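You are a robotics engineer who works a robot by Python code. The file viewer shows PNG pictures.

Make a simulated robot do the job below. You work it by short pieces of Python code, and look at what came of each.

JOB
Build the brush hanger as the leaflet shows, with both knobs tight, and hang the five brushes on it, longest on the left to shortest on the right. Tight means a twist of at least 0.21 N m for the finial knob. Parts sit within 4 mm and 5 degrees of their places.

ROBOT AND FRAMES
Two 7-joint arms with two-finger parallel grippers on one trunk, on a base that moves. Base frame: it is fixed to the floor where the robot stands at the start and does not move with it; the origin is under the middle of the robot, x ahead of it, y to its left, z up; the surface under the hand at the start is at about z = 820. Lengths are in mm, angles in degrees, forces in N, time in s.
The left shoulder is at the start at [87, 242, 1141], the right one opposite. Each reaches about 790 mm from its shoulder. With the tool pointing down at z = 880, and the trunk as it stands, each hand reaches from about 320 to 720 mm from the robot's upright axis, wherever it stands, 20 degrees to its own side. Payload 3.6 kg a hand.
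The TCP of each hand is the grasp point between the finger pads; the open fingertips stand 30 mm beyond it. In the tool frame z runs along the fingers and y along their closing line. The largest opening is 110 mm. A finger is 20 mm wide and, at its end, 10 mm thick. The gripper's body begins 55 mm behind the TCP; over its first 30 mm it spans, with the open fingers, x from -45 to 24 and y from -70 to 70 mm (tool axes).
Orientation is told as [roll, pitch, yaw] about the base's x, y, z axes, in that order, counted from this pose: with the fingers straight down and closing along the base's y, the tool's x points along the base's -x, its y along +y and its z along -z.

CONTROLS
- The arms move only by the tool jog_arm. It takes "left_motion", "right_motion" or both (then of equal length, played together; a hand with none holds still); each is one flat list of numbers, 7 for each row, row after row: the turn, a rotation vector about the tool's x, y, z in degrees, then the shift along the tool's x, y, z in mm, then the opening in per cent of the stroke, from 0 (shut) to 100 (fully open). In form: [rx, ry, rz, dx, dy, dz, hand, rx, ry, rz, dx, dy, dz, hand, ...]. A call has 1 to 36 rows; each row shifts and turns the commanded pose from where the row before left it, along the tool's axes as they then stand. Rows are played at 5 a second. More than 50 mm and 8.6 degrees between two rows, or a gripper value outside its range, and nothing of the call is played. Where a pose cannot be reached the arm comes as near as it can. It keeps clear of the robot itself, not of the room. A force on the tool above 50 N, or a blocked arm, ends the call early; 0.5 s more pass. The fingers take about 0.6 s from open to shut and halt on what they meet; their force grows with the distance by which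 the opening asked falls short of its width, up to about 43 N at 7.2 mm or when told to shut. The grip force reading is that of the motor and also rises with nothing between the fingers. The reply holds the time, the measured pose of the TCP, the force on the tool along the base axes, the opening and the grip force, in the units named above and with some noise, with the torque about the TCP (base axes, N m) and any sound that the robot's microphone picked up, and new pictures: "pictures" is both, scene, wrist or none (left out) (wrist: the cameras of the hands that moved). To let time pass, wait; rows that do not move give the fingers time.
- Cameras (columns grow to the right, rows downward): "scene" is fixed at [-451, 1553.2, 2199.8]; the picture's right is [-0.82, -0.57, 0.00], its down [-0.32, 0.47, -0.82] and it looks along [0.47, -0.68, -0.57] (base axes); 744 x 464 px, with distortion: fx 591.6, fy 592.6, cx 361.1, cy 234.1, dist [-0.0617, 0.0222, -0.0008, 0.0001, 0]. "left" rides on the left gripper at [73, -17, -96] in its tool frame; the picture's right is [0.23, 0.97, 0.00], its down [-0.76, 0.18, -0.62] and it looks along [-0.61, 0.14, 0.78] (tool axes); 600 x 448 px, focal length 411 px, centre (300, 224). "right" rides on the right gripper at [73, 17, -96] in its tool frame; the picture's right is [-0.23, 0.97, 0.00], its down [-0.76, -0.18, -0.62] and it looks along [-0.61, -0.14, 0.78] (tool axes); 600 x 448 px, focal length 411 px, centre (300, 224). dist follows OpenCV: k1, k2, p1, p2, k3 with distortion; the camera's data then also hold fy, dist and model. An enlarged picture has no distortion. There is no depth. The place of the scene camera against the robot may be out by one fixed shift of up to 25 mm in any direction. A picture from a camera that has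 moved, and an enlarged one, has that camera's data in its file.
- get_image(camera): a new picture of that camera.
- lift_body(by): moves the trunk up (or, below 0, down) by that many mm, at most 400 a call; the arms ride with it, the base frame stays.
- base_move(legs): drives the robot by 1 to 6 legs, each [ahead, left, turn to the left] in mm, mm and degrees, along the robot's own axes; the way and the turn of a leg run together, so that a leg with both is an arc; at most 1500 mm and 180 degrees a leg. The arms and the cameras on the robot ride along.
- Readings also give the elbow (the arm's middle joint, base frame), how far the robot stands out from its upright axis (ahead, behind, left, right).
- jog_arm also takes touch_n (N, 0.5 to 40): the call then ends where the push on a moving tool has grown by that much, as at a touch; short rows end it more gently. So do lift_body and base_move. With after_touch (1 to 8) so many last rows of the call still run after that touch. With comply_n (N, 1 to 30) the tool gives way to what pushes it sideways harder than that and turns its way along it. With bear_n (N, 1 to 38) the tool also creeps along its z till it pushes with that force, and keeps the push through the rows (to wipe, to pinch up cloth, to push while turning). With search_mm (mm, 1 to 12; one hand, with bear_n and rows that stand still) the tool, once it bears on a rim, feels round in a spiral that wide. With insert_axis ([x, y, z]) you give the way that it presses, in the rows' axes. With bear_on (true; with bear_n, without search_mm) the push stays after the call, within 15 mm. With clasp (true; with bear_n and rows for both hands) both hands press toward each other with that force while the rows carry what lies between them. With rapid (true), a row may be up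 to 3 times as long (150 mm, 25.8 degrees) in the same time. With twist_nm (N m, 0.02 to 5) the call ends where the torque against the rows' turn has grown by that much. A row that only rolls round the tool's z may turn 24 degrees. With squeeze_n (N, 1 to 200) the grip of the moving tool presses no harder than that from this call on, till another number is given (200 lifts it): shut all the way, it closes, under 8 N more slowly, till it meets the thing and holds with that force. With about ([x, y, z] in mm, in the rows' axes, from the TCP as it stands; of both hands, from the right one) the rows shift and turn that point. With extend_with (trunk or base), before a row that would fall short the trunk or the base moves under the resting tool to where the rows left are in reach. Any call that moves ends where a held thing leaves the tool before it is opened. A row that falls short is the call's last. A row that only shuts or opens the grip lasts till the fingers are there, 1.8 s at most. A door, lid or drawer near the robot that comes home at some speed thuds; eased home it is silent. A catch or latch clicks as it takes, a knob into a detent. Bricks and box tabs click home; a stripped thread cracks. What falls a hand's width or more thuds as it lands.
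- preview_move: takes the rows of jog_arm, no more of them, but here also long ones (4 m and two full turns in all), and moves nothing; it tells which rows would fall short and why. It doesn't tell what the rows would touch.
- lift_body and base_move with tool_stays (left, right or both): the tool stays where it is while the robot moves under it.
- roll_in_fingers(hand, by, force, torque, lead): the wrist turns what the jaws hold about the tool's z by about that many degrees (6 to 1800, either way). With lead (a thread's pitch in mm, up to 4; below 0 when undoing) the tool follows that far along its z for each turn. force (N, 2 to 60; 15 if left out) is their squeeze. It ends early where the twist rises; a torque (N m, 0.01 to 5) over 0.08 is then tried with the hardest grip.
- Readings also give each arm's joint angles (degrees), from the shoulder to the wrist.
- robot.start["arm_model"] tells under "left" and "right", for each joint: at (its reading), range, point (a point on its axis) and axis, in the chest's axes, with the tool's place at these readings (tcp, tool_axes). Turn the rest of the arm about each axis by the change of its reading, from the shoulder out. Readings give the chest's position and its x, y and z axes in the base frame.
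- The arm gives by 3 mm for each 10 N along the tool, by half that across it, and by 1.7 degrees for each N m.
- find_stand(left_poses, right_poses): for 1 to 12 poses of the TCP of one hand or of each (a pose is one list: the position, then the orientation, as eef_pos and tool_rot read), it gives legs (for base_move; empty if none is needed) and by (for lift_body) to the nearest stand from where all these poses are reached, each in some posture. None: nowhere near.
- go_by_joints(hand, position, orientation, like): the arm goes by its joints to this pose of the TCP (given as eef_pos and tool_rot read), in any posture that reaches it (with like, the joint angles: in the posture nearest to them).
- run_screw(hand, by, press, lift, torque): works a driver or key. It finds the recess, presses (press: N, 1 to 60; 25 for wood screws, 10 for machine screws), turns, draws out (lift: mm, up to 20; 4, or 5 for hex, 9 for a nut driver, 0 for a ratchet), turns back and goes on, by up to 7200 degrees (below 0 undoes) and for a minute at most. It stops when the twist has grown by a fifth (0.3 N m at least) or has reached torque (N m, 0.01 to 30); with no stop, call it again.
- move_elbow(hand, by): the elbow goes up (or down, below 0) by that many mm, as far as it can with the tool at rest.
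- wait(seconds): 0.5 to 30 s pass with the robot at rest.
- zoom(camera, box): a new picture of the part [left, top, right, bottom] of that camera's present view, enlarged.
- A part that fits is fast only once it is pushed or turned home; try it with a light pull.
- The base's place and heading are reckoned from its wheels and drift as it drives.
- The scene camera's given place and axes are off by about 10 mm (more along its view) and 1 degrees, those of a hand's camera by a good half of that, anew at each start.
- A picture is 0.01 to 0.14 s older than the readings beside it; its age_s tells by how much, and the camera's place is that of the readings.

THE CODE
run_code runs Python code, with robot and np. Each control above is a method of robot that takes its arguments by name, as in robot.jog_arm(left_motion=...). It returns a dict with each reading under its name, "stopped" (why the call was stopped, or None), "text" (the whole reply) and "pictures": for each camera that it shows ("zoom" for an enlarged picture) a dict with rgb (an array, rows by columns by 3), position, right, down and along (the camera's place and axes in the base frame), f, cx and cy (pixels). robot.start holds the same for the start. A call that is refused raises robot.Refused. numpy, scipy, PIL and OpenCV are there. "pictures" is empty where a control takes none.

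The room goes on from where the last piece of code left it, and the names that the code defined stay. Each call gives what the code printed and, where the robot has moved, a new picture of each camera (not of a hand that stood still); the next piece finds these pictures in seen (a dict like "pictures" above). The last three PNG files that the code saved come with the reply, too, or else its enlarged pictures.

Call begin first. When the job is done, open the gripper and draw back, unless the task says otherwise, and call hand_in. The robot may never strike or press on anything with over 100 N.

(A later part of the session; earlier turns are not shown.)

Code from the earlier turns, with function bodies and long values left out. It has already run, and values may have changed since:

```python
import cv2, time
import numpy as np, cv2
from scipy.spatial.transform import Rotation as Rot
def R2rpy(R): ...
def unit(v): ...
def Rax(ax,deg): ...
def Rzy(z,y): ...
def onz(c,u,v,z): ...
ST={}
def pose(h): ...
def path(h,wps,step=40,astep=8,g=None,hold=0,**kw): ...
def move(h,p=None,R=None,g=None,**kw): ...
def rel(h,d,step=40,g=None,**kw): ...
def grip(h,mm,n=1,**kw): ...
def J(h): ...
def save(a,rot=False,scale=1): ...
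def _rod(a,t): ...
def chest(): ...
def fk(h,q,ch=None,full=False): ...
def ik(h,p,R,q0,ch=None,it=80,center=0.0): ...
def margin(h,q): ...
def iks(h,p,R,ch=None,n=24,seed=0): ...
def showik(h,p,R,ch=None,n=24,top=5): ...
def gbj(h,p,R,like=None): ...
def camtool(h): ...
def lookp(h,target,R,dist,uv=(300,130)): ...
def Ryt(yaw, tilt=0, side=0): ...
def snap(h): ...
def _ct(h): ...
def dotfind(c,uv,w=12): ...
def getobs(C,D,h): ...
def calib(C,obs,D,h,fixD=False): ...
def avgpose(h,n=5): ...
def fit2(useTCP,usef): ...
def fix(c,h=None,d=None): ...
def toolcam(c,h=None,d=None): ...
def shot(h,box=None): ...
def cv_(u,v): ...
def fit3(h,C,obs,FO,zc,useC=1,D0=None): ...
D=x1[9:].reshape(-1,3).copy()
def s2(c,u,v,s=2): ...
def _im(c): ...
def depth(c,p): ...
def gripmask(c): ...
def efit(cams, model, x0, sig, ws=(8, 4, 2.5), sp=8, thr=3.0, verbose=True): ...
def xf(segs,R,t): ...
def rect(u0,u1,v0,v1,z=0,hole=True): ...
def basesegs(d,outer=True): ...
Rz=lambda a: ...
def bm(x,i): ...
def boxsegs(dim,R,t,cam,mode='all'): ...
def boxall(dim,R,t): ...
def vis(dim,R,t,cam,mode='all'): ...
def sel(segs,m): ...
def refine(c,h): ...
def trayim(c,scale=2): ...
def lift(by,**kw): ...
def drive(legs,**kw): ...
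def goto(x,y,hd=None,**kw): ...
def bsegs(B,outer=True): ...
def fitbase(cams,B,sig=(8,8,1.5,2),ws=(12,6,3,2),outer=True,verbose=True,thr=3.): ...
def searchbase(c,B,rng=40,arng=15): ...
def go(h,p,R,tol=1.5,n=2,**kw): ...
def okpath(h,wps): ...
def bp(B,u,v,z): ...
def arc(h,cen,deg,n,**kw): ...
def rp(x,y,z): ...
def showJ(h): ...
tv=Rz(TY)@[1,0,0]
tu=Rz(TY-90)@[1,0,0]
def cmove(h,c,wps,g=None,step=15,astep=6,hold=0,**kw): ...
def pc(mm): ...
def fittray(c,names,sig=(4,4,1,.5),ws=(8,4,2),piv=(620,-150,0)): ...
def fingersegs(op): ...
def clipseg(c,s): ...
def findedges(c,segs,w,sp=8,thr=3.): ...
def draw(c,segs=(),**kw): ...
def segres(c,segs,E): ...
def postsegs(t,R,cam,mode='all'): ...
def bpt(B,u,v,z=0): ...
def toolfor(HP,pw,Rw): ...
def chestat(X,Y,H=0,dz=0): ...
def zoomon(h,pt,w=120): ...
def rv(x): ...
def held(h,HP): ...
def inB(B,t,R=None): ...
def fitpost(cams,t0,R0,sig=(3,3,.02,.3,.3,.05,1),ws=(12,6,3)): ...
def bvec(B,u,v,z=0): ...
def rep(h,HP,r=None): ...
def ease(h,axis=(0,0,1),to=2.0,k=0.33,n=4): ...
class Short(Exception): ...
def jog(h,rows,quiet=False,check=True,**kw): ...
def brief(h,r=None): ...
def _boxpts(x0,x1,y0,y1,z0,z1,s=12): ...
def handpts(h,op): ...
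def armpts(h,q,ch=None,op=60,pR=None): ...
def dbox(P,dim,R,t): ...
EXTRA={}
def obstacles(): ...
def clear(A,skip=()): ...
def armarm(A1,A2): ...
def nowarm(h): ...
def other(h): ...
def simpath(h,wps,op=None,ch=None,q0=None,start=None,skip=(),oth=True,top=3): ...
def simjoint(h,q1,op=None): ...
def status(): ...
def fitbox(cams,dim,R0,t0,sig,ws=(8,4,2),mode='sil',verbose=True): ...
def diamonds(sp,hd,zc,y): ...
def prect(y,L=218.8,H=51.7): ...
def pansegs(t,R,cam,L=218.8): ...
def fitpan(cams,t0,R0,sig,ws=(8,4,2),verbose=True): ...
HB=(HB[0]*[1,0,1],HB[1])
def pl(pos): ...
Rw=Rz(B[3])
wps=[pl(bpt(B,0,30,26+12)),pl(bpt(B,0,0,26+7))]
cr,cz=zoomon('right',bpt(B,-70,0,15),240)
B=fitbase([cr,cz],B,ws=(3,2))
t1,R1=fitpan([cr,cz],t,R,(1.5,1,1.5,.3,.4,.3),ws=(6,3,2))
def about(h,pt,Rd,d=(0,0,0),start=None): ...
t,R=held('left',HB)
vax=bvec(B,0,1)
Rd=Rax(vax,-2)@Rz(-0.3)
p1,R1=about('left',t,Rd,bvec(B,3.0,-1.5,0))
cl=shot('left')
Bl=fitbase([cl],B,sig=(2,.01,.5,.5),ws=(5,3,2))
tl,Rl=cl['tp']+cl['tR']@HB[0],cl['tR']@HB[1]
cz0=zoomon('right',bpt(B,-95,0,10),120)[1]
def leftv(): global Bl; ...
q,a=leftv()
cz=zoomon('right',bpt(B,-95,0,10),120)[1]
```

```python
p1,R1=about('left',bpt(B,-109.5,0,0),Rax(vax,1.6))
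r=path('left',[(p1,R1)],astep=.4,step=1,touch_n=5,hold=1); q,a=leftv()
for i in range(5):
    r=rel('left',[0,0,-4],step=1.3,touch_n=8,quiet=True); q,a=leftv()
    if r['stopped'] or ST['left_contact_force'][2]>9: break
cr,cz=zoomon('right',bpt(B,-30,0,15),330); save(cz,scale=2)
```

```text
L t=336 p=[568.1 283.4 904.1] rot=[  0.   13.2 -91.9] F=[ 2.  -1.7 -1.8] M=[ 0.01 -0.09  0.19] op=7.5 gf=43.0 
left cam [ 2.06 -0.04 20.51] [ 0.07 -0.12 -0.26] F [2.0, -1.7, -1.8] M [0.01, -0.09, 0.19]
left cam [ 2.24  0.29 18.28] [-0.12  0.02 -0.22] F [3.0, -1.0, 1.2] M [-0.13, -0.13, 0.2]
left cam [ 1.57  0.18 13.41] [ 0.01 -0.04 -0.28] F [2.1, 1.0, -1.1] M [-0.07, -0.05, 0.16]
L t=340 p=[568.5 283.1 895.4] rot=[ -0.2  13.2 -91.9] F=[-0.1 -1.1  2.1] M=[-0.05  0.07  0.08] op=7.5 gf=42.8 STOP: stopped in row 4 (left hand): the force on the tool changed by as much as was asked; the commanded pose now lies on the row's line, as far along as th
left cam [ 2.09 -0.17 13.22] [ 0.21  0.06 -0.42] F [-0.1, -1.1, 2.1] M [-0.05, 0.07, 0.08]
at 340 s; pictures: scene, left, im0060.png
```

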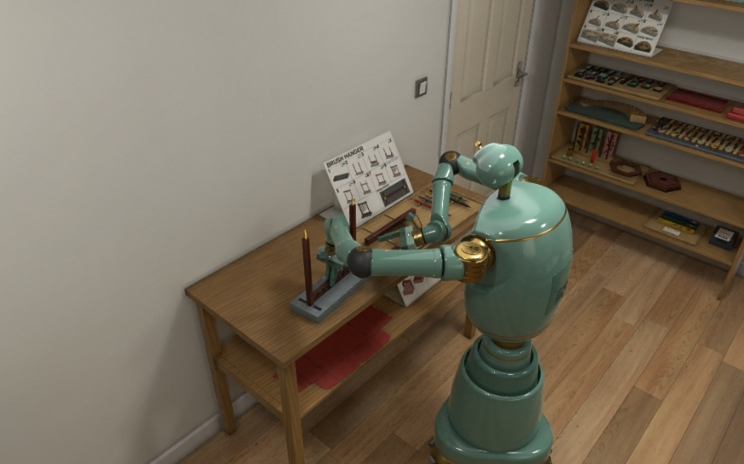

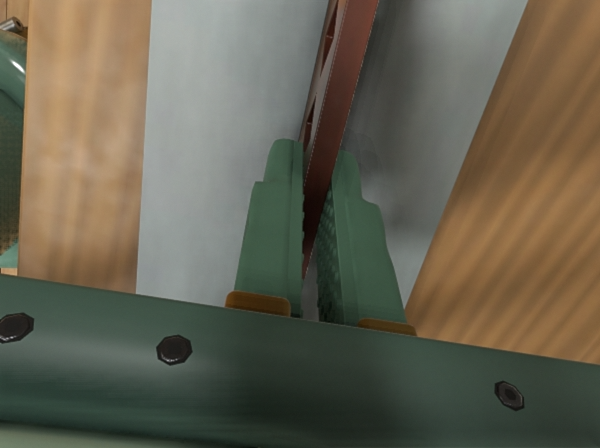

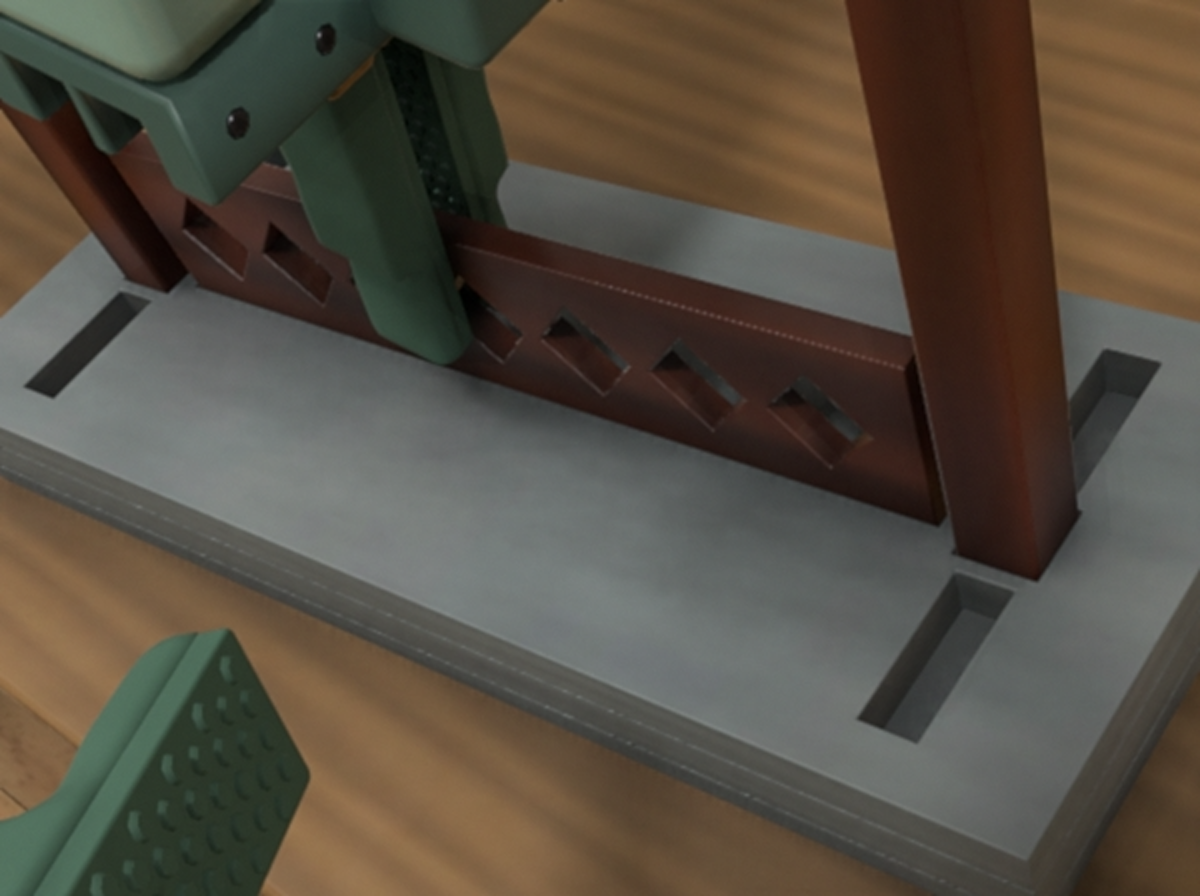

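```python
grip('left',26,n=2)
pp,RR=pose('left'); wps=[(pp+[0,0,50],RR),(pp+[-110,0,60],RR),([410,260,1040],Ryt(-90,5))]; simpath('left',wps); path('left',wps,step=20)
cr=shot('right'); B=fitbase([cr],B,ws=(3,2)); t1,R1=fitpan([cr],bpt(B,0,0,13.5),Rz(B[3]),(.1,.1,1.5,.5,.5,.1),ws=(4,2)); print(inB(B,t1))
EXTRA['panel']=None
KV=[]
for yaw,tilt,dist,tg in [(180,30,300,[480,-100,837]),(150,30,280,[465,-260,837])]:
    R=Ryt(yaw,tilt); p=lookp('right',tg,R,dist,(300,130)); wps=[(p,R)] if KV else [([470,-20,1010],Ryt(195,55)),(p,R)]
    simpath('right',wps); path('right',wps,hold=2); KV.append((shot('right'),shot('right',[130,0,470,255])))
for k in KV: save(k[1],scale=2)
```

```text
L t=341 p=[568.5 283.5 894.9] rot=[ -0.3  13.2 -91.9] F=[-0.2 -0.7 -0.3] M=[ 0.02 -0.03  0.01] op=25.7 gf=0.0 
sim left err 0.000 margin 20 q [ 125.   58. -101.  123.  144. -118.   14.] [(25, 'cam', 'postL'), (31, 'fore', 'postR'), (35, 'wrist', 'postR')]
L t=344 p=[ 409.7  258.7 1041.8] rot=[  0.2   5.  -89.7] F=[ 1.3 -0.8  0.3] M=[-0.01  0.    0.  ] op=25.7 gf=0.0 
fit [567.13 272.65 852.79  88.43] n [194] med 0.19 sd [0.16 0.13 0.22 0.05]
fit [ 0.   -0.03  0.4  -0.46  0.06 -0.11] n [89] med 0.32 sd [0.09 0.09 0.21 0.38 0.15 0.08]
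[ 0.   -0.03 13.9 ]
sim right err 0.000 margin 12 q [ 114.   35.  -95.  131.  104. -107.  -49.] [(80, 'fing', 'pegs'), (83, 'body', 'pegs'), (97, 'fing', 'postR')]
R t=346 p=[ 440.1 -112.3 1015.2] rot=[ -0.1  29.9 179.9] F=[-0.5  0.2  0. ] M=[0.01 0.01 0.01] op=109.9 gf=0.1 
sim right err 0.000 margin 6 q [ 115.   54. -101.  138.  108. -118.  -29.] [(83, 'fing', 'pegs'), (144, 'fing', 'table'), (145, 'body', 'pegs')]
R t=348 p=[ 425.7 -249.8  993.5] rot=[  0.   29.9 150.3] F=[-0.3  0.3  0.2] M=[0.   0.01 0.  ] op=109.9 gf=0.0
at 348 s; pictures: scene, right, left, im0061.png, im0062.png
```

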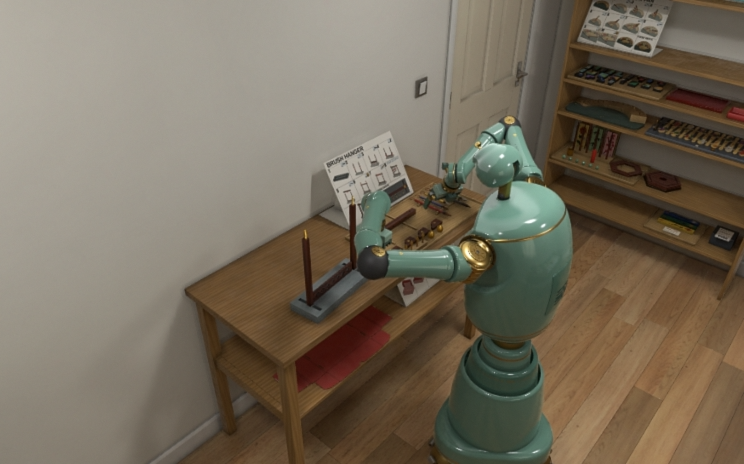

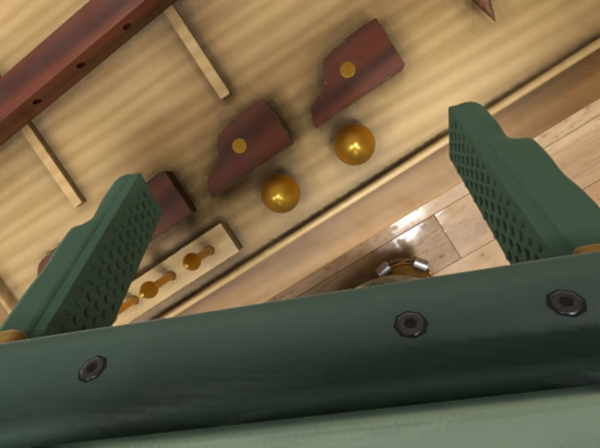

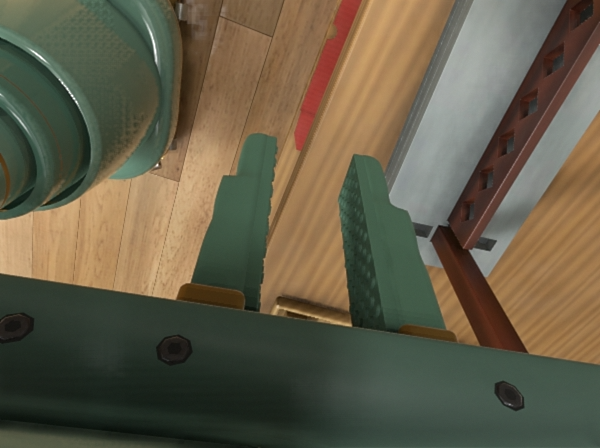

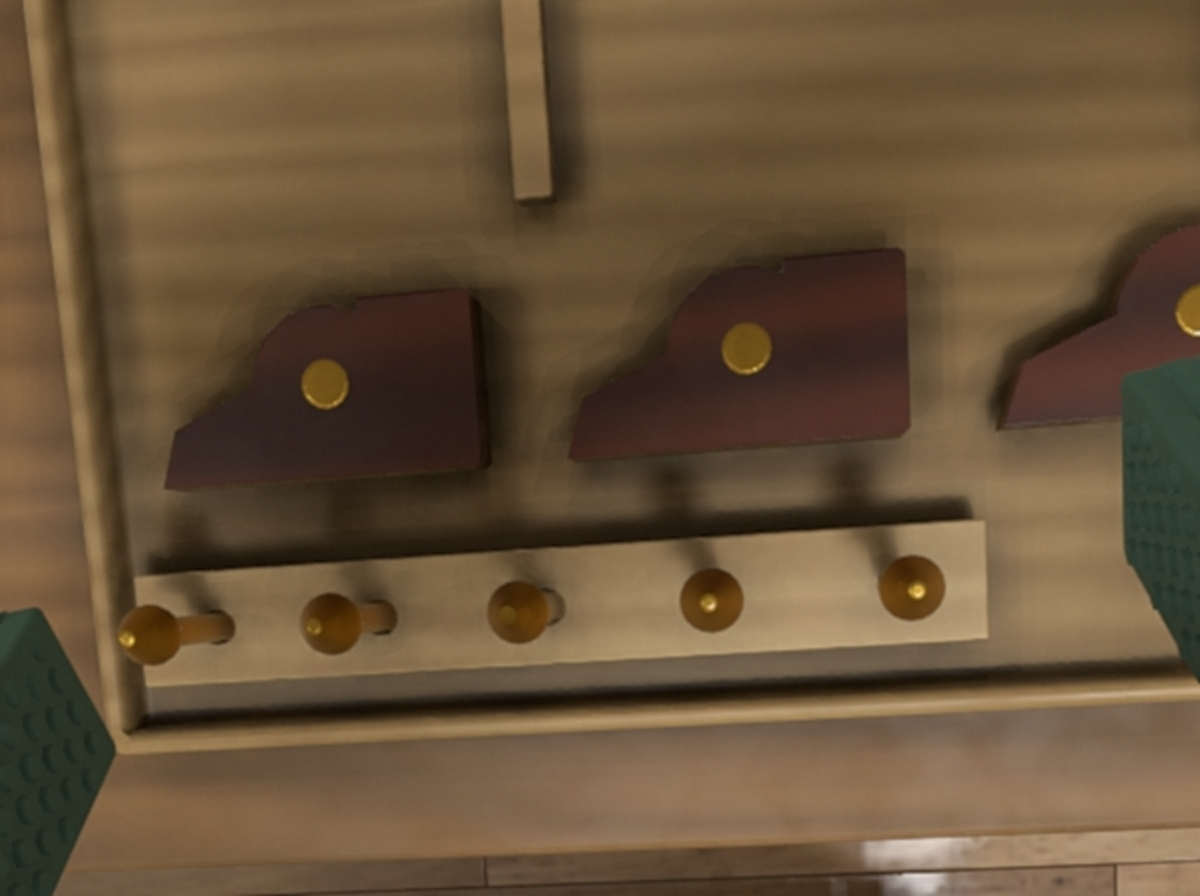

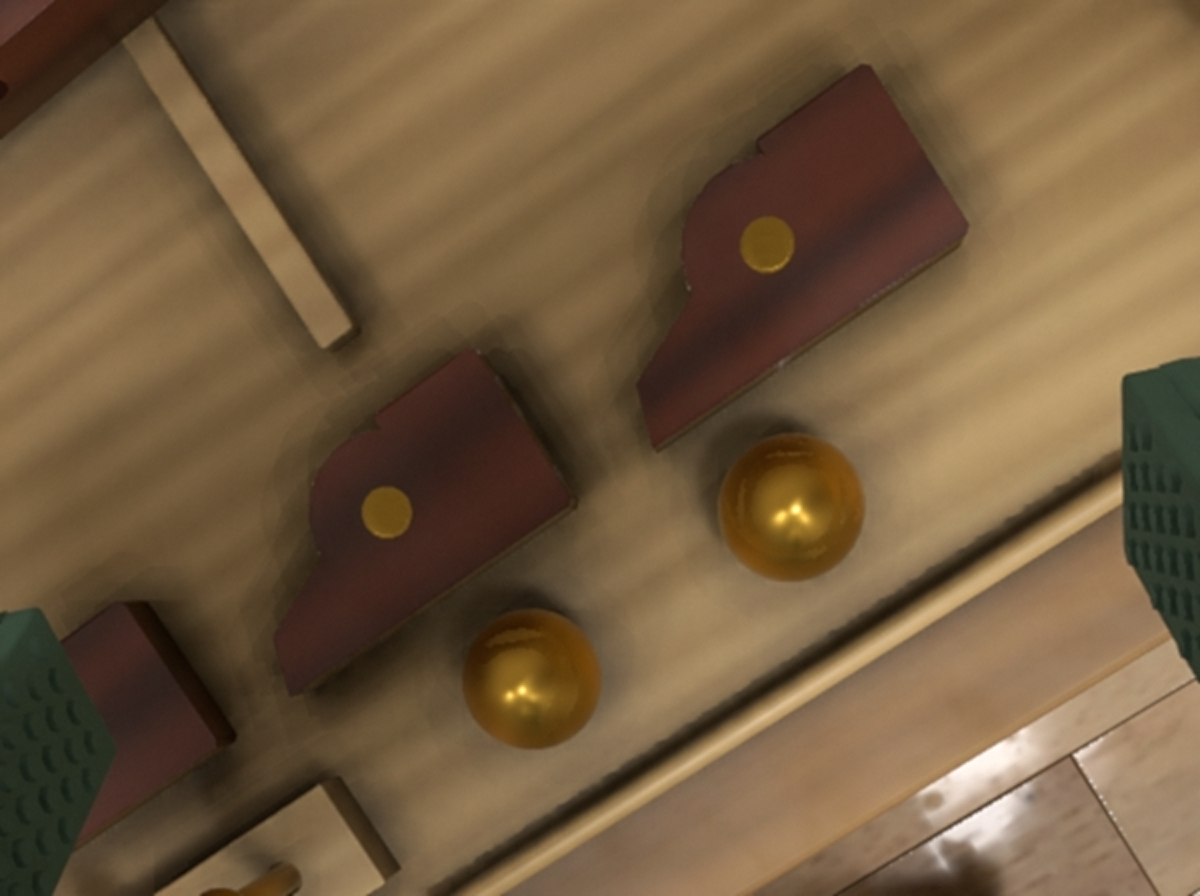

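```python
c0,c1=KV[0][1],KV[1][1]
def tl(p,o): return np.array([(p-o)@tu,(p-o)@tv])
o=onz(*s2(c1,767,244),837.2); print(o,D[0])
for uv in [(972,232),(866,61),(757,141),(762,152),(725,167),(700,192),(685,228),(682,260),(690,291),(637,384),(653,447)]: print(uv,tl(onz(*s2(c1,*uv),836.7),o))
print('knobs',[tl(onz(*s2(c1,*uv),836),o) for uv in[(791,507),(531,678),(864,507)]])
o2=onz(*s2(c0,746,348),837.2); print(o2,D[2])
for uv in [(910,436),(904,247),(783,258),(667,348),(583,398),(569,460)]: print(uv,tl(onz(*s2(c0,*uv),836.7),o2))
print('holder',[tl(onz(*s2(c0,*uv),837),o2) for uv in[(985,520),(988,638),(135,577)]])
print('batten',tl(onz(*s2(c0,533,198),833),o2),tl(onz(*s2(c1,342,340),833),o))
```

```text
[ 472.   -310.08  837.2 ] [ 473.13 -310.69  837.2 ]
(972, 232) [-19.5  -31.54]
(866, 61) [ 16.47 -31.64]
(757, 141) [16.36 -8.32]
(762, 152) [14.22 -8.03]
(725, 167) [15.96 -1.08]
(700, 192) [14.95  5.07]
(685, 228) [11.22 10.83]
(682, 260) [ 6.76 14.41]
(690, 291) [ 1.25 16.22]
(637, 384) [-7.2  33.76]
(653, 447) [-18.67  37.66]
knobs [array([-42.73,  22.01]), array([-42.29,  82.3 ]), array([-50.38,  10.64])]
[ 495.39 -136.68  837.2 ] [ 495.44 -136.83  837.2 ]
(910, 436) [-19.89 -31.74]
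(904, 247) [ 16.56 -31.99]
(783, 258) [16.74 -8.28]
(667, 348) [ 1.48 15.92]
(583, 398) [-6.91 33.79]
(569, 460) [-19.1   37.62]
holder [array([-37.62, -45.86]), array([-61.34, -45.73]), array([-36.34, 134.36])]
batten [34.02 41.61] [33.28 77.12]
at 348 s; pictures: none, as the robot has not moved
```

```python
src=r'''
BO=np.array([[-18,0],[17.9,0],[17.9,23.4],[15.8,23.7],[17.5,30.6],[16.5,36.8],[12.7,42.5],[8.3,46.1],[2.8,47.8],[-5.6,65.5],[-17.6,69.3]]); BO[-1,0]=-18
BDOT=np.array([1.5,31.7]); BT=12.
def brall(T_=BT):
    S_=[];n=len(BO)
    for s in(-1,1):
        P=np.c_[BO[:,0],np.full(n,s*T_/2),BO[:,1]]; S_+=[(P[i],P[(i+1)%n]) for i in range(n)]
    S_+=[(np.array([x,-T_/2,z]),np.array([x,T_/2,z])) for x,z in BO]
    return S_
def brvis(t,R,cam,mode='sil'):
    c=R.T@(cam['position']-t); n=len(BO); E=np.roll(BO,-1,0)-BO; N=np.c_[E[:,1],-E[:,0]]
    side=((c[[0,2]]-BO)*N).sum(1)>0; m=[]
    for s in(-1,1):
        face=s*c[1]>BT/2
        m+=list((side|face) if mode=='all' else (np.full(n,face) if mode=='face' else side!=face))
    pr=np.roll(side,1)
    m+=list((side|pr) if mode=='all' else (np.zeros(n,bool) if mode=='face' else side!=pr))
    return m
def brsegs(t,R,cam,mode='all'): return xf(sel(brall(),brvis(t,R,cam,mode)),R,t)
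def fitbr(cams,t0,R0,sig,ws=(8,4,2),mode='sil',verbose=True,sp=6):
    V=[sel(brall(),brvis(t0,R0,c,mode)) for c in cams]; cen=np.array([0,0,30.])
    def ps(x): R=R0@rv(x[3:6]); return t0+R0@(x[:3]+cen)-R@cen,R
    def mod(x,i): t,R=ps(x); return xf(V[i],R,t)
    return ps(efit(cams,mod,np.zeros(6),sig,ws,sp=sp,verbose=verbose))
def slotpose(side,front,z=0):
    s=1 if front else -1; xb=bvec(B,0,s); return bpt(B,124.3*side,30.77*s,z),np.c_[xb,np.cross([0,0,1],xb),[0,0,1]]
def gripB(alpha,camouter,tip=(-4,0,32)):
    a=np.radians(alpha); z=np.array([-np.sin(a),0,-np.cos(a)]); x=np.array([np.cos(a),0,-np.sin(a)])*(1 if camouter else -1)
    R=np.c_[x,np.cross(z,x),z]; return np.array(tip,float)-30*z,R
def gripA(camtop,zb=11):
    z=np.array([0,1.,0]); x=np.array([0,0,1. if camtop else -1]); return np.array([0,-26,zb]),np.c_[x,np.cross(z,x),z]
def inv(G): return -G[1].T@G[0],G[1].T
def comp(T1,T2): return T1[0]+T1[1]@T2[0],T1[1]@T2[1]
def ikP(h,p,R,ch=None,br='P'):
    best=None
    for j7 in(-120,0,120):
        for q0 in ([110,40,-100,95,110,-110,j7],[110,30,-115,110,40,-100,j7]) if br=='P' else ([110,40,-90,95,-115,110,j7],):
            q,e=ik(h,p,R,q0,ch,center=.4)
            if e<2e-3 and q[0]>40 and (q[5]<0)==(br=='P') and (best is None or margin(h,q)>margin(h,best)): best=q
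    return best
'''
exec(src); open('/workdir/h15.py','w').write(src)
EXTRA['panel']=([219,8,40],Rz(B[3]),bpt(B,0,0,20))
for nm,side,front,h,stands in [('FL',1,1,'left',[(-10,0),(-10,120)]),('FR',-1,1,'left',[(-10,0)]),('FR',-1,1,'right',[(-10,200)]),('RL',1,0,'left',[(130,330),(130,420)]),('RR',-1,0,'right',[(110,220),(110,130)])]:
    for al in(28,45):
        for co in(1,0):
            if al==28 and not co: continue
            p,R=comp(slotpose(side,front,-12),gripB(al,co))
            for st in stands:
              for br in 'PN':
                ch=chestat(*st); q=ikP(h,p,R,ch,br)
                print(nm,h,al,'outer' if co else 'inner',st,br,None if q is None else (np.round(q).astype(int).tolist(),round(margin(h,q)),clear(armpts(h,q,ch,20),skip=('fing',))[:2]))
```

```text
FL left 28 outer (-10, 0) P ([72, 73, -69, 107, 85, -73, 56], 37, [(18, 'body', 'postL'), (45, 'wrist', 'postL')])
FL left 28 outer (-10, 0) N ([103, 74, -106, 107, -129, 63, -157], 15, [(18, 'body', 'postL'), (45, 'wrist', 'postL')])
FL left 28 outer (-10, 120) P ([72, 59, -69, 115, 80, -90, 81], 29, [(18, 'body', 'postL'), (45, 'wrist', 'postL')])
FL left 28 outer (-10, 120) N ([107, 59, -112, 115, -140, 70, -134], 24, [(18, 'body', 'postL'), (45, 'wrist', 'postL')])
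FL left 45 outer (-10, 0) P ([66, 80, -74, 116, 54, -50, 68], 28, [(46, 'body', 'postL'), (70, 'body', 'slab')])
FL left 45 outer (-10, 0) N ([79, 81, -88, 116, -153, 49, -136], 11, [(46, 'body', 'postL'), (70, 'body', 'slab')])
FL left 45 outer (-10, 120) P ([62, 64, -68, 124, 51, -77, 87], 20, [(46, 'body', 'postL'), (70, 'body', 'slab')])
FL left 45 outer (-10, 120) N None
FL left 45 inner (-10, 0) P ([71, 81, -79, 116, 54, -50, -112], 28, [(30, 'cam', 'postL'), (61, 'body', 'postL')])
FL left 45 inner (-10, 0) N ([58, 80, -65, 116, -153, 52, 39], 11, [(30, 'cam', 'postL'), (61, 'body', 'postL')])
FL left 45 inner (-10, 120) P ([72, 65, -79, 124, 50, -74, -89], 20, [(30, 'cam', 'postL'), (61, 'body', 'postL')])
FL left 45 inner (-10, 120) N None
FR left 28 outer (-10, 0) P ([78, 39, -77, 114, 80, -104, 103], 30, [(18, 'body', 'postR'), (45, 'wrist', 'postR')])
FR left 28 outer (-10, 0) N ([112, 36, -118, 114, -141, 74, -112], 23, [(18, 'body', 'postR'), (45, 'wrist', 'postR')])
FR left 45 outer (-10, 0) P ([60, 40, -66, 124, 52, -105, 102], 20, [(46, 'body', 'postR'), (69, 'cam', 'table')])
FR left 45 outer (-10, 0) N None
FR left 45 inner (-10, 0) P ([74, 43, -82, 124, 54, -99, -70], 20, [(30, 'cam', 'postR'), (61, 'body', 'postR')])
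FR left 45 inner (-10, 0) N None
FR right 28 outer (-10, 200) P ([90, 22, -91, 105, 84, -103, 119], 39, [(18, 'body', 'postR'), (45, 'wrist', 'postR')])
FR right 28 outer (-10, 200) N ([114, 15, -119, 105, -135, 75, -101], 28, [(18, 'body', 'postR'), (45, 'wrist', 'postR')])
FR right 45 outer (-10, 200) P ([70, 22, -79, 114, 58, -118, 122], 30, [(46, 'body', 'postR'), (70, 'body', 'slab')])
FR right 45 outer (-10, 200) N ([119, 8, -131, 114, -159, 80, -76], 5, [(46, 'body', 'postR'), (70, 'body', 'slab')])
FR right 45 inner (-10, 200) P ([91, 22, -101, 114, 64, -105, -46], 30, [(30, 'cam', 'postR'), (61, 'body', 'postR')])
FR right 45 inner (-10, 200) N ([117, 10, -129, 114, -160, 82, 101], 4, [(30, 'cam', 'postR'), (61, 'body', 'postR')])
RL left 28 outer (130, 330) P ([93, 14, -91, 72, 151, -125, -79], 13, [(18, 'body', 'postL'), (36, 'fore', 'postL')])
RL left 28 outer (130, 330) N ([101, 13, -105, 72, -99, 113, 17], 36, [(18, 'body', 'postL'), (36, 'fore', 'postL')])
RL left 28 outer (130, 420) P ([90, -2, -85, 56, 148, -130, -74], 16, [(18, 'body', 'postL'), (36, 'fore', 'postL')])
RL left 28 outer (130, 420) N ([99, -3, -104, 56, -99, 115, 17], 20, [(18, 'body', 'postL'), (36, 'fore', 'postL')])
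RL left 45 outer (130, 330) P None
RL left 45 outer (130, 330) N ([98, 2, -114, 46, -97, 135, -11], 25, [(39, 'fore', 'postL'), (46, 'body', 'postL')])
RL left 45 outer (130, 420) P None
RL left 45 outer (130, 420) N None
RL left 45 inner (130, 330) P None
RL left 45 inner (130, 330) N ([96, 2, -109, 46, -104, 138, 168], 4, [(30, 'cam', 'postL'), (40, 'fore', 'postL')])
RL left 45 inner (130, 420) P None
RL left 45 inner (130, 420) N None
RR right 28 outer (110, 220) P ([92, 14, -90, 69, 151, -126, -78], 13, [(18, 'body', 'postR'), (35, 'fore', 'postR')])
RR right 28 outer (110, 220) N ([101, 13, -105, 69, -99, 113, 17], 36, [(18, 'body', 'postR'), (36, 'fore', 'postR')])
RR right 28 outer (110, 130) P ([89, -2, -83, 53, 148, -131, -74], 16, [(18, 'body', 'postR'), (35, 'fore', 'postR')])
RR right 28 outer (110, 130) N ([99, -3, -104, 53, -99, 116, 16], 20, [(18, 'body', 'postR'), (36, 'fore', 'postR')])
RR right 45 outer (110, 220) P None
RR right 45 outer (110, 220) N ([97, 1, -114, 40, -98, 138, -14], 24, [(34, 'fore', 'postR'), (46, 'body', 'postR')])
RR right 45 outer (110, 130) P None
RR right 45 outer (110, 130) N None
RR right 45 inner (110, 220) P None
RR right 45 inner (110, 220) N ([96, 2, -110, 40, -104, 140, 166], 6, [(30, 'cam', 'postR'), (35, 'fore', 'postR')])
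RR right 45 inner (110, 130) P None
RR right 45 inner (110, 130) N None
at 348 s; pictures: none, as the robot has not moved
```

```python
ch0=chestat(-10,0)
GB=gripB(31,1)
def score(hA,hB,Tb,GA,GB,ch,seedA=None,seedB=None):
    pA,RA=comp(Tb,GA); pB,RB=comp(Tb,GB)
    qa=ikP(hA,pA,RA,ch)
    if qa is None or margin(hA,qa)<15: return None
    qb=ikP(hB,pB,RB,ch)
    if qb is None: return None
    A1,A2=armpts(hA,qa,ch,40),armpts(hB,qb,ch,30)
    aa=[d for d in armarm(A1,A2) if 'fing' not in d[1:]][0]
    return min(margin(hA,qa),margin(hB,qb),abs(qa[5])-25,abs(qb[5])-25),np.round(qa).astype(int).tolist(),np.round(qb).astype(int).tolist(),aa,clear(A1)[0],clear(A2)[0]
t0=time.time(); res=[]
for az in(0,25):
  for el in(0,25):
    for roll in(-45,-15,15):
      for flip in(1,-1):
        yb=np.array([np.cos(np.radians(az))*np.cos(np.radians(el)),np.sin(np.radians(az))*np.cos(np.radians(el)),-np.sin(np.radians(el))])
        zB=unit(np.array([0,0,-1.])-yb*(-yb[2])); zB=Rax(yb,roll)@zB
        RBw=Rzy(zB,yb*GB[1][1,1]); Rb=RBw@GB[1].T
        if flip<0: continue
        for camtop in(0,1):
            s=score('right','left',(np.array([520,-40,1020.]),Rb),gripA(camtop),GB,ch0)
            if s: res.append((round(s[0]),az,el,roll,camtop,s[1:],np.round(zB,2)))
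for r_ in sorted(res,key=lambda r:-r[0])[:10]: print(r_)
print(time.time()-t0,GB)
```

```text
(18, 0, 0, -15, 0, ([42, 11, -61, 125, -14, -100, 40], [95, 9, -59, 80, 132, -131, -154], (43, 'body', 'body'), (72, 'cam', 'pegs'), (41, 'fore', 'postR')), array([ 0.  , -0.26, -0.97]))
(18, 0, 0, -15, 1, ([64, 19, -81, 125, 9, -123, -109], [95, 9, -59, 80, 132, -131, -154], (44, 'cam', 'body'), (77, 'body', 'pegs'), (41, 'fore', 'postR')), array([ 0.  , -0.26, -0.97]))
(17, 0, 25, -45, 0, ([110, 17, -104, 125, 73, -123, 77], [73, 7, -30, 72, 138, -134, -155], (43, 'body', 'body'), (113, 'fing', 'pegs'), (-51, 'fore', 'postR')), array([-0.3 , -0.71, -0.64]))
(17, 0, 25, -45, 1, ([114, 16, -107, 125, 73, -120, -101], [73, 7, -30, 72, 138, -134, -155], (44, 'cam', 'body'), (113, 'fing', 'pegs'), (-51, 'fore', 'postR')), array([-0.3 , -0.71, -0.64]))
(15, 0, 0, -45, 0, ([46, 13, -66, 124, -10, -105, 17], [109, 32, -95, 93, 140, -60, 157], (43, 'body', 'body'), (71, 'upper', 'table'), (-14, 'fore', 'postR')), array([ 0.  , -0.71, -0.71]))
(15, 0, 0, -45, 1, ([74, 19, -91, 124, 20, -131, -125], [109, 32, -95, 93, 140, -60, 157], (44, 'cam', 'body'), (78, 'body', 'pegs'), (-14, 'fore', 'postR')), array([ 0.  , -0.71, -0.71]))
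(11, 0, 0, 15, 0, ([47, 14, -65, 126, -9, -106, 76], [115, -10, -88, 53, 153, -145, -150], (43, 'body', 'body'), (67, 'cam', 'pegs'), (110, 'fore', 'postR')), array([ 0.  ,  0.26, -0.97]))
(11, 0, 0, 15, 1, ([58, 18, -74, 126, 2, -117, -89], [115, -10, -88, 53, 153, -145, -150], (44, 'cam', 'body'), (75, 'upper', 'table'), (110, 'fore', 'postR')), array([ 0.  ,  0.26, -0.97]))
(3, 0, 25, -15, 0, ([108, 18, -101, 126, 72, -125, 105], [101, -3, -62, 41, 161, -151, -153], (43, 'body', 'body'), (121, 'fing', 'pegs'), (5, 'fore', 'postR')), array([-0.41, -0.26, -0.88]))
(3, 0, 25, -15, 1, ([112, 17, -104, 126, 73, -121, -73], [101, -3, -62, 41, 161, -151, -153], (44, 'cam', 'body'), (121, 'body', 'pegs'), (5, 'fore', 'postR')), array([-0.41, -0.26, -0.88]))
3.7611610889434814 (array([11.45,  0.  , 57.72]), array([[ 0.86,  0.  , -0.52],
       [ 0.  , -1.  ,  0.  ],
       [-0.52, -0.  , -0.86]]))
at 348 s; pictures: none, as the robot has not moved
```

```python
def score(hA,hB,Tb,GA,GB,ch,brA='P',brB='P'):
    pA,RA=comp(Tb,GA); pB,RB=comp(Tb,GB)
    qa=ikP(hA,pA,RA,ch,brA)
    if qa is None or margin(hA,qa)<15: return None
    qb=ikP(hB,pB,RB,ch,brB)
    if qb is None: return None
    A1,A2=armpts(hA,qa,ch,40),armpts(hB,qb,ch,30)
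    aa=[d for d in armarm(A1,A2) if 'fing' not in d[1:]][0]; c1,c2=clear(A1)[0],clear(A2)[0]
    return min(margin(hA,qa),margin(hB,qb),abs(qa[5])-20,abs(qb[5])-20,c1[0]/2,c2[0]/2),np.round(qa).astype(int).tolist(),np.round(qb).astype(int).tolist(),aa,c1,c2
def hoR(az,el,roll,GB):
    yb=np.array([np.cos(np.radians(az))*np.cos(np.radians(el)),np.sin(np.radians(az))*np.cos(np.radians(el)),-np.sin(np.radians(el))])
    zB=unit(np.array([0,0,-1.])-yb*(-yb[2])); zB=Rax(yb,roll)@zB
    return Rzy(zB,yb*GB[1][1,1])@GB[1].T
res=[]
for pos in ([450,-40,1000],[450,-80,1030]):
 for az in(70,90):
  for el in(0,20,35):
    for roll in(-30,-10,10):
        for camtop in(0,1):
            s=score('right','left',(np.array(pos,float),hoR(az,el,roll,GB)),gripA(camtop),GB,ch0,'N')
            if s: res.append((round(s[0]),pos,az,el,roll,camtop,s[1:]))
for r_ in sorted(res,key=lambda r:-r[0])[:8]: print(r_)
res=[]
for pos in ([520,0,1000],[540,30,1030]):
 for az in(0,-20,-70):
  for el in(0,25):
    for roll in(-20,0,20):
        for camtop in(0,1):
            s=score('left','right',(np.array(pos,float)+[0,-150,0],hoR(az,el,roll,GB)),gripA(camtop),GB,chestat(-10,-150),'P' if az>-50 else 'N')
            if s: res.append((round(s[0]),pos,az,el,roll,camtop,s[1:]))
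print()
for r_ in sorted(res,key=lambda r:-r[0])[:6]: print(r_)
```

```text
(29, [450, -40, 1000], 90, 20, -10, 0, ([65, 50, -57, 115, -78, 54, 78], [107, 21, -81, 113, 117, -94, -56], (43, 'body', 'body'), (79, 'cam', 'pegs'), (103, 'cam', 'postR')))
(29, [450, -40, 1000], 90, 20, -10, 1, ([64, 49, -56, 115, -79, 55, -102], [107, 21, -81, 113, 117, -94, -56], (44, 'cam', 'body'), (89, 'body', 'pegs'), (103, 'cam', 'postR')))
(28, [450, -40, 1000], 90, 0, -10, 1, ([41, 40, -35, 111, -70, 58, -122], [119, 7, -90, 100, 133, -108, -52], (44, 'cam', 'body'), (57, 'body', 'pegs'), (137, 'fore', 'postR')))
(28, [450, -80, 1030], 90, 20, -10, 0, ([68, 56, -55, 116, -71, 58, 73], [113, 14, -81, 106, 121, -94, -56], (43, 'body', 'body'), (114, 'cam', 'pegs'), (131, 'fore', 'postR')))
(28, [450, -80, 1030], 90, 20, -10, 1, ([65, 55, -51, 116, -73, 60, -106], [113, 14, -81, 106, 121, -94, -56], (44, 'cam', 'body'), (118, 'body', 'pegs'), (131, 'fore', 'postR')))
(28, [450, -80, 1030], 90, 35, -10, 0, ([81, 53, -62, 116, -85, 69, 85], [101, 22, -74, 115, 109, -84, -58], (43, 'body', 'body'), (132, 'fing', 'pegs'), (106, 'cam', 'postR')))
(28, [450, -80, 1030], 90, 35, -10, 1, ([82, 54, -63, 116, -84, 68, -95], [101, 22, -74, 115, 109, -84, -58], (44, 'cam', 'body'), (132, 'fing', 'pegs'), (106, 'cam', 'postR')))
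(28, [450, -80, 1030], 90, 35, 10, 0, ([81, 53, -62, 116, -85, 69, 105], [94, 17, -64, 96, 133, -99, -74], (43, 'body', 'body'), (140, 'fing', 'pegs'), (60, 'fore', 'postR')))

(27, [540, 30, 1030], -70, 25, 20, 1, ([80, 44, -65, 108, -99, 47, -17], [102, 21, -72, 87, 119, -91, 78], (55, 'cam', 'body'), (58, 'fore', 'postR'), (183, 'fing', 'pegs')))
(25, [520, 0, 1000], 0, 0, 20, 1, ([78, 13, -96, 119, 26, -136, -29], [102, 17, -73, 84, 131, -107, 12], (55, 'cam', 'body'), (75, 'body', 'pegs'), (148, 'fing', 'pegs')))
(25, [540, 30, 1030], -70, 25, 0, 1, ([80, 43, -65, 107, -99, 48, 2], [101, 5, -64, 55, 139, -122, 75], (55, 'cam', 'body'), (55, 'fore', 'postR'), (185, 'fing', 'pegs')))
(24, [520, 0, 1000], 0, 0, 0, 1, ([81, 14, -99, 120, 29, -138, -5], [112, 4, -86, 70, 140, -121, 19], (55, 'cam', 'body'), (61, 'body', 'pegs'), (145, 'fing', 'pegs')))
(23, [520, 0, 1000], -70, 25, 0, 1, ([77, 41, -68, 111, -108, 43, 11], [98, 14, -68, 70, 139, -115, 76], (55, 'cam', 'body'), (85, 'fore', 'postR'), (151, 'fing', 'pegs')))
(23, [520, 0, 1000], -70, 25, 20, 1, ([77, 41, -68, 112, -109, 43, -7], [96, 28, -70, 97, 115, -91, 80], (55, 'cam', 'body'), (88, 'fore', 'postR'), (149, 'fing', 'pegs')))
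at 348 s; pictures: none, as the robot has not moved
```

```python
Rbr=np.c_[tu,np.cross(tv,tu),tv]
def brtray(j): return D[j]-Rbr@np.array([1.5,-6.5,31.7]),Rbr
GA=gripA(0)
move('right',[490,-280,1070],Ryt(150,10),quiet=True)
pA,RA=comp(brtray(3),GA); print(pA,R2rpy(RA))
ph=np.array([490,-200,1060.]); q=ikP('right',ph,RA,None,'N'); print(q); simjoint('right',q)
```

```text
[502.7 -70.  856.7] [ 0.    0.   82.62]
[ 123.07   40.5   -99.87   99.69 -109.37  112.24  118.05]
simjoint [(145, 'fing', 'postR'), (148, 'fing', 'pegs'), (206, 'fing', 'leaflet'), (209, 'body', 'postR')] [ 471.84 -276.9  1060.  ] [ 635.3   -40.51 1248.53]
at 349 s; pictures: scene, right
```

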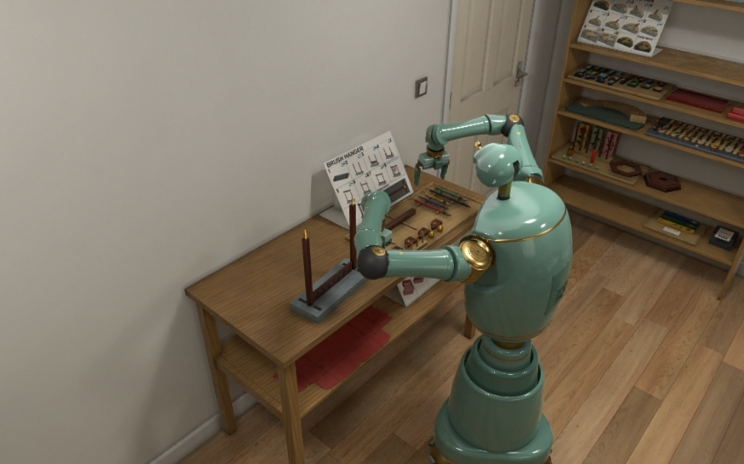

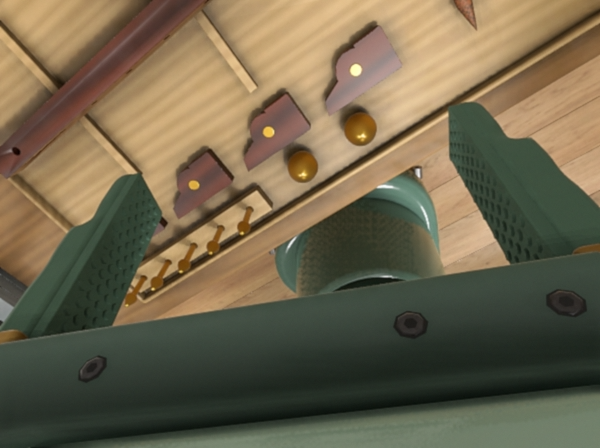

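```python
gbj('right',ph,RA,q)
src=r'''
def pick_hover(h,Tb,GA,op=43,dz=55):
    pA,RA=comp(Tb,GA); wps=[(pA+[0,0,dz+45],RA),(pA+[0,0,dz],RA)]
    simpath(h,wps+[(pA,RA)],op=op,skip=(('fing','pegs'),('fing','table'))); path(h,wps,g=pc(op),hold=2)
    c=shot(h); t,R=fitbr([c],*Tb,(3,.7,3,0,1.5,0),ws=(12,6,3,2)); save(draw(c,brsegs(t,R,c)+xf(fingersegs(op),*comp((t,R),GA)[::-1])))
    return c,(t,R)
def pick_down(h,c,Tb,GA):
    pA,RA=comp(Tb,GA)
    cmove(h,c,[(pA+[0,0,18],RA)],step=12,hold=2,touch_n=4)
    c=shot(h); Tb=fitbr([c],*Tb,(2,.7,2,0,1,0),ws=(8,4,2)); pA,RA=comp(Tb,GA); print('to go',pA-c['tp'])
    r=cmove(h,c,[(pA+[0,0,13],RA),(pA,RA)],step=3,touch_n=3.5)
    if r['stopped'] and pose(h)[0][2]>pA[2]+2.5: return None
    grip(h,0,n=2); rel(h,[0,0,25],step=8,touch_n=6); rel(h,[0,0,75],step=25,hold=2)
    tc=toolcam(shot(h)); HA=fitbr([tc],*inv(GA),(.5,1.5,2,1,.3,1),ws=(10,5,2.5)); save(draw(tc,brsegs(*HA,tc))); return HA
'''
exec(src); open('/workdir/h16.py','w').write(src)
c,Tb=pick_hover('right',brtray(0),GA)
```

```text
R t=354 p=[ 489.9 -199.8 1060.4] rot=[ 0.2 -0.2 82.5] F=[-0.3 -0.3  0.1] M=[ 0.06  0.01 -0.01] op=109.9 gf=0.0 
   J [ 123.2   40.6  -99.9   99.9 -109.   112.1  118.2]
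sim right err 0.000 margin 37 q [  93.   61.  -97.  105. -125.   93.  114.] [(82, 'body', 'table'), (104, 'body', 'pegs'), (107, 'cam', 'table')]
R t=356 p=[ 468.9 -332.4  909.6] rot=[-0.3  0.2 82.7] F=[-0.2  0.4  0.3] M=[-0.02  0.01  0.02] op=43.0 gf=0.0 
fit [-1.07  0.08 -0.61  0.   -0.13  0.  ] n [54] med 0.21 sd [0.12 0.43 0.2  0.3 ]
at 357 s; pictures: scene, right, im0063.png
```

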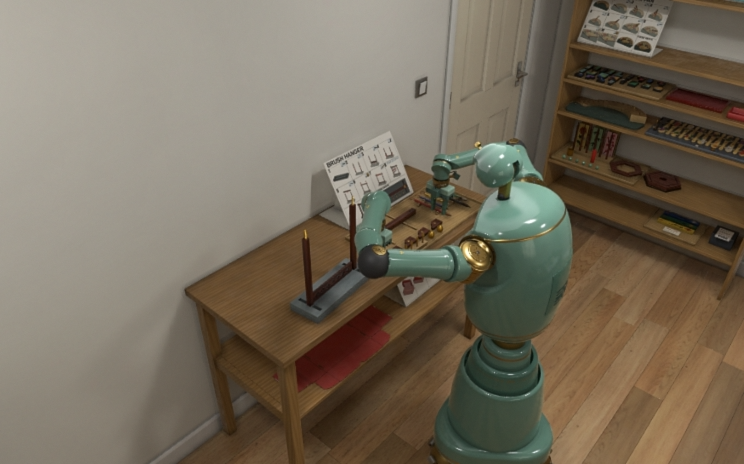

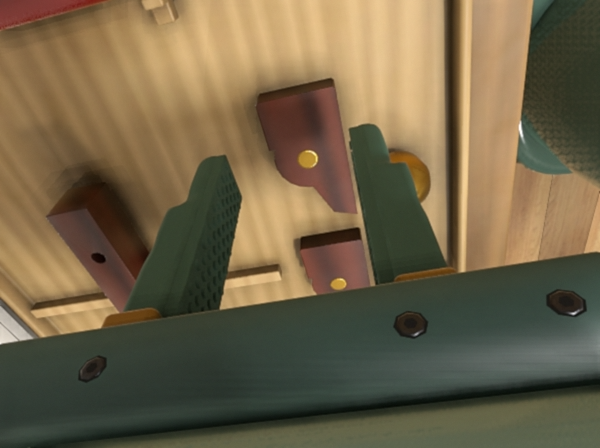

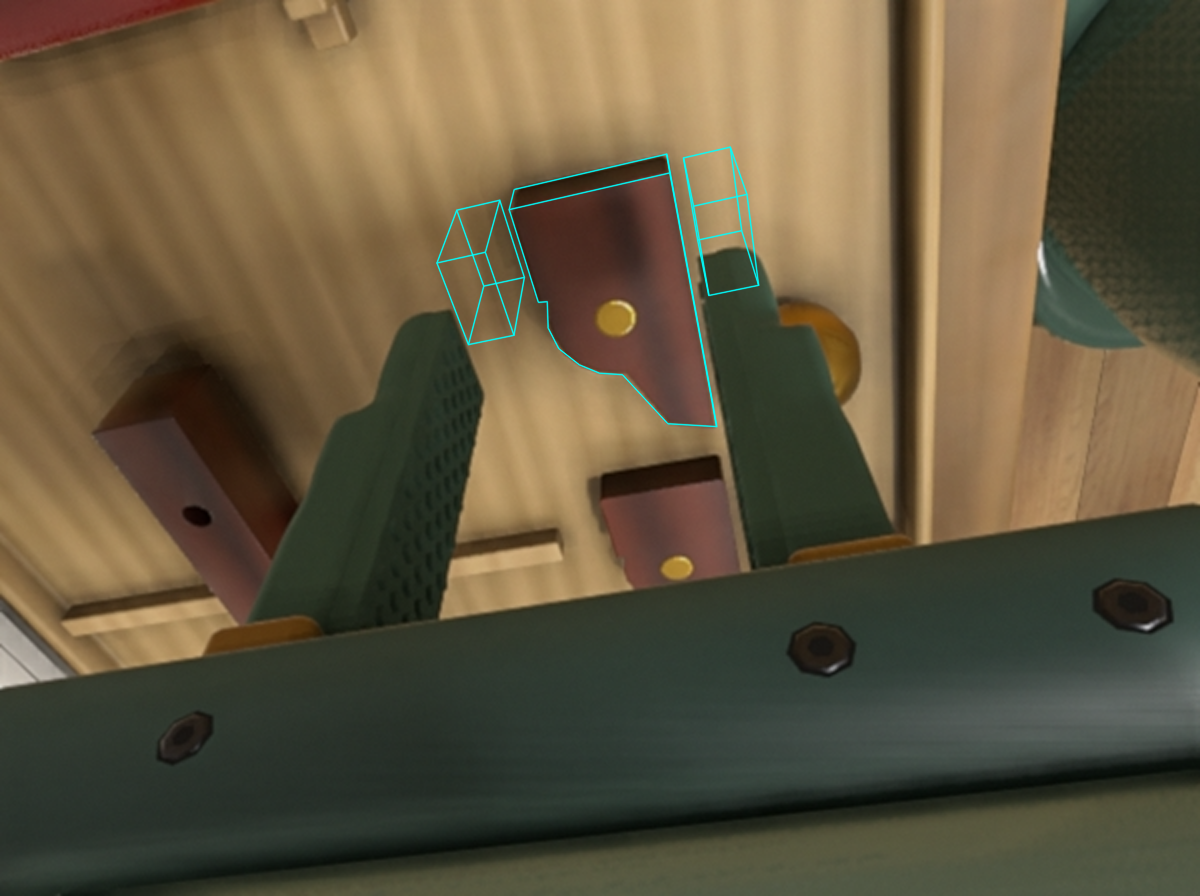

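```python
HA=pick_down('right',c,Tb,GA); print(HA)
Tho=(np.array([450,-70,1030.]),hoR(90,25,-10,GB))
pA,RA2=toolfor(HA,*Tho)
qa=ikP('right',pA,RA2,None,'N'); print(qa); simjoint('right',qa)
pB,RB=comp(Tho,GB); qb=ikP('left',pB-RB[:,2]*60,RB); print(qb)
```

```text
R t=358 p=[ 467.6 -330.2  873.6] rot=[ 0.2 -0.2 82.7] F=[-0.8  0.5  0.1] M=[ 0.02  0.02 -0.01] op=43.0 gf=0.0 
fit [-3.37 -0.11  2.13  0.   -0.19  0.  ] n [24] med 0.14 sd [0.1  0.69 0.42 0.28]
to go [ -3.6    2.01 -17.45]
R t=360 p=[ 466.3 -328.1  859.2] rot=[-0.1  0.2 83.1] F=[0.6 0.3 0.1] M=[-0.04  0.01  0.02] op=43.0 gf=0.1 
R t=361 p=[ 464.7 -328.8  860.2] rot=[-0.1  0.2 83.1] F=[ 1.  -0.4  0.1] M=[0.04 0.03 0.02] op=0.0 gf=32.8 
R t=363 p=[ 464.4 -328.1  884.1] rot=[-0.1  0.2 83.1] F=[ 0.8 -0.8  0. ] M=[ 0.02 -0.02 -0.01] op=0.0 gf=32.7 
R t=364 p=[ 463.5 -328.2  956.5] rot=[-0.1  0.2 83.1] F=[0.9 0.4 0.5] M=[0.   0.01 0.  ] op=0.0 gf=33.0 
fit [ 2.08  0.56  2.24 -0.58  0.35 -0.94] n [29] med 0.37 sd [0.15 0.95 0.55 0.75 0.25 0.92]
(array([ 8.76, -1.9 , 26.26]), array([[ 0.01,  0.01, -1.  ],
       [-1.  , -0.02, -0.01],
       [-0.02,  1.  ,  0.01]]))
[ 73.19  52.35 -57.79 115.1  -77.3   62.32  78.17]
simjoint [(56, 'fing', 'pegs'), (105, 'fing', 'table'), (119, 'cam', 'pegs'), (124, 'body', 'pegs')] [ 443.29 -329.64  956.17] [ 464.61  -91.62 1046.04]
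[114.45  23.24 -73.83 112.36 127.63 -96.46 -54.88]
at 364 s; pictures: scene, right, im0064.png
```

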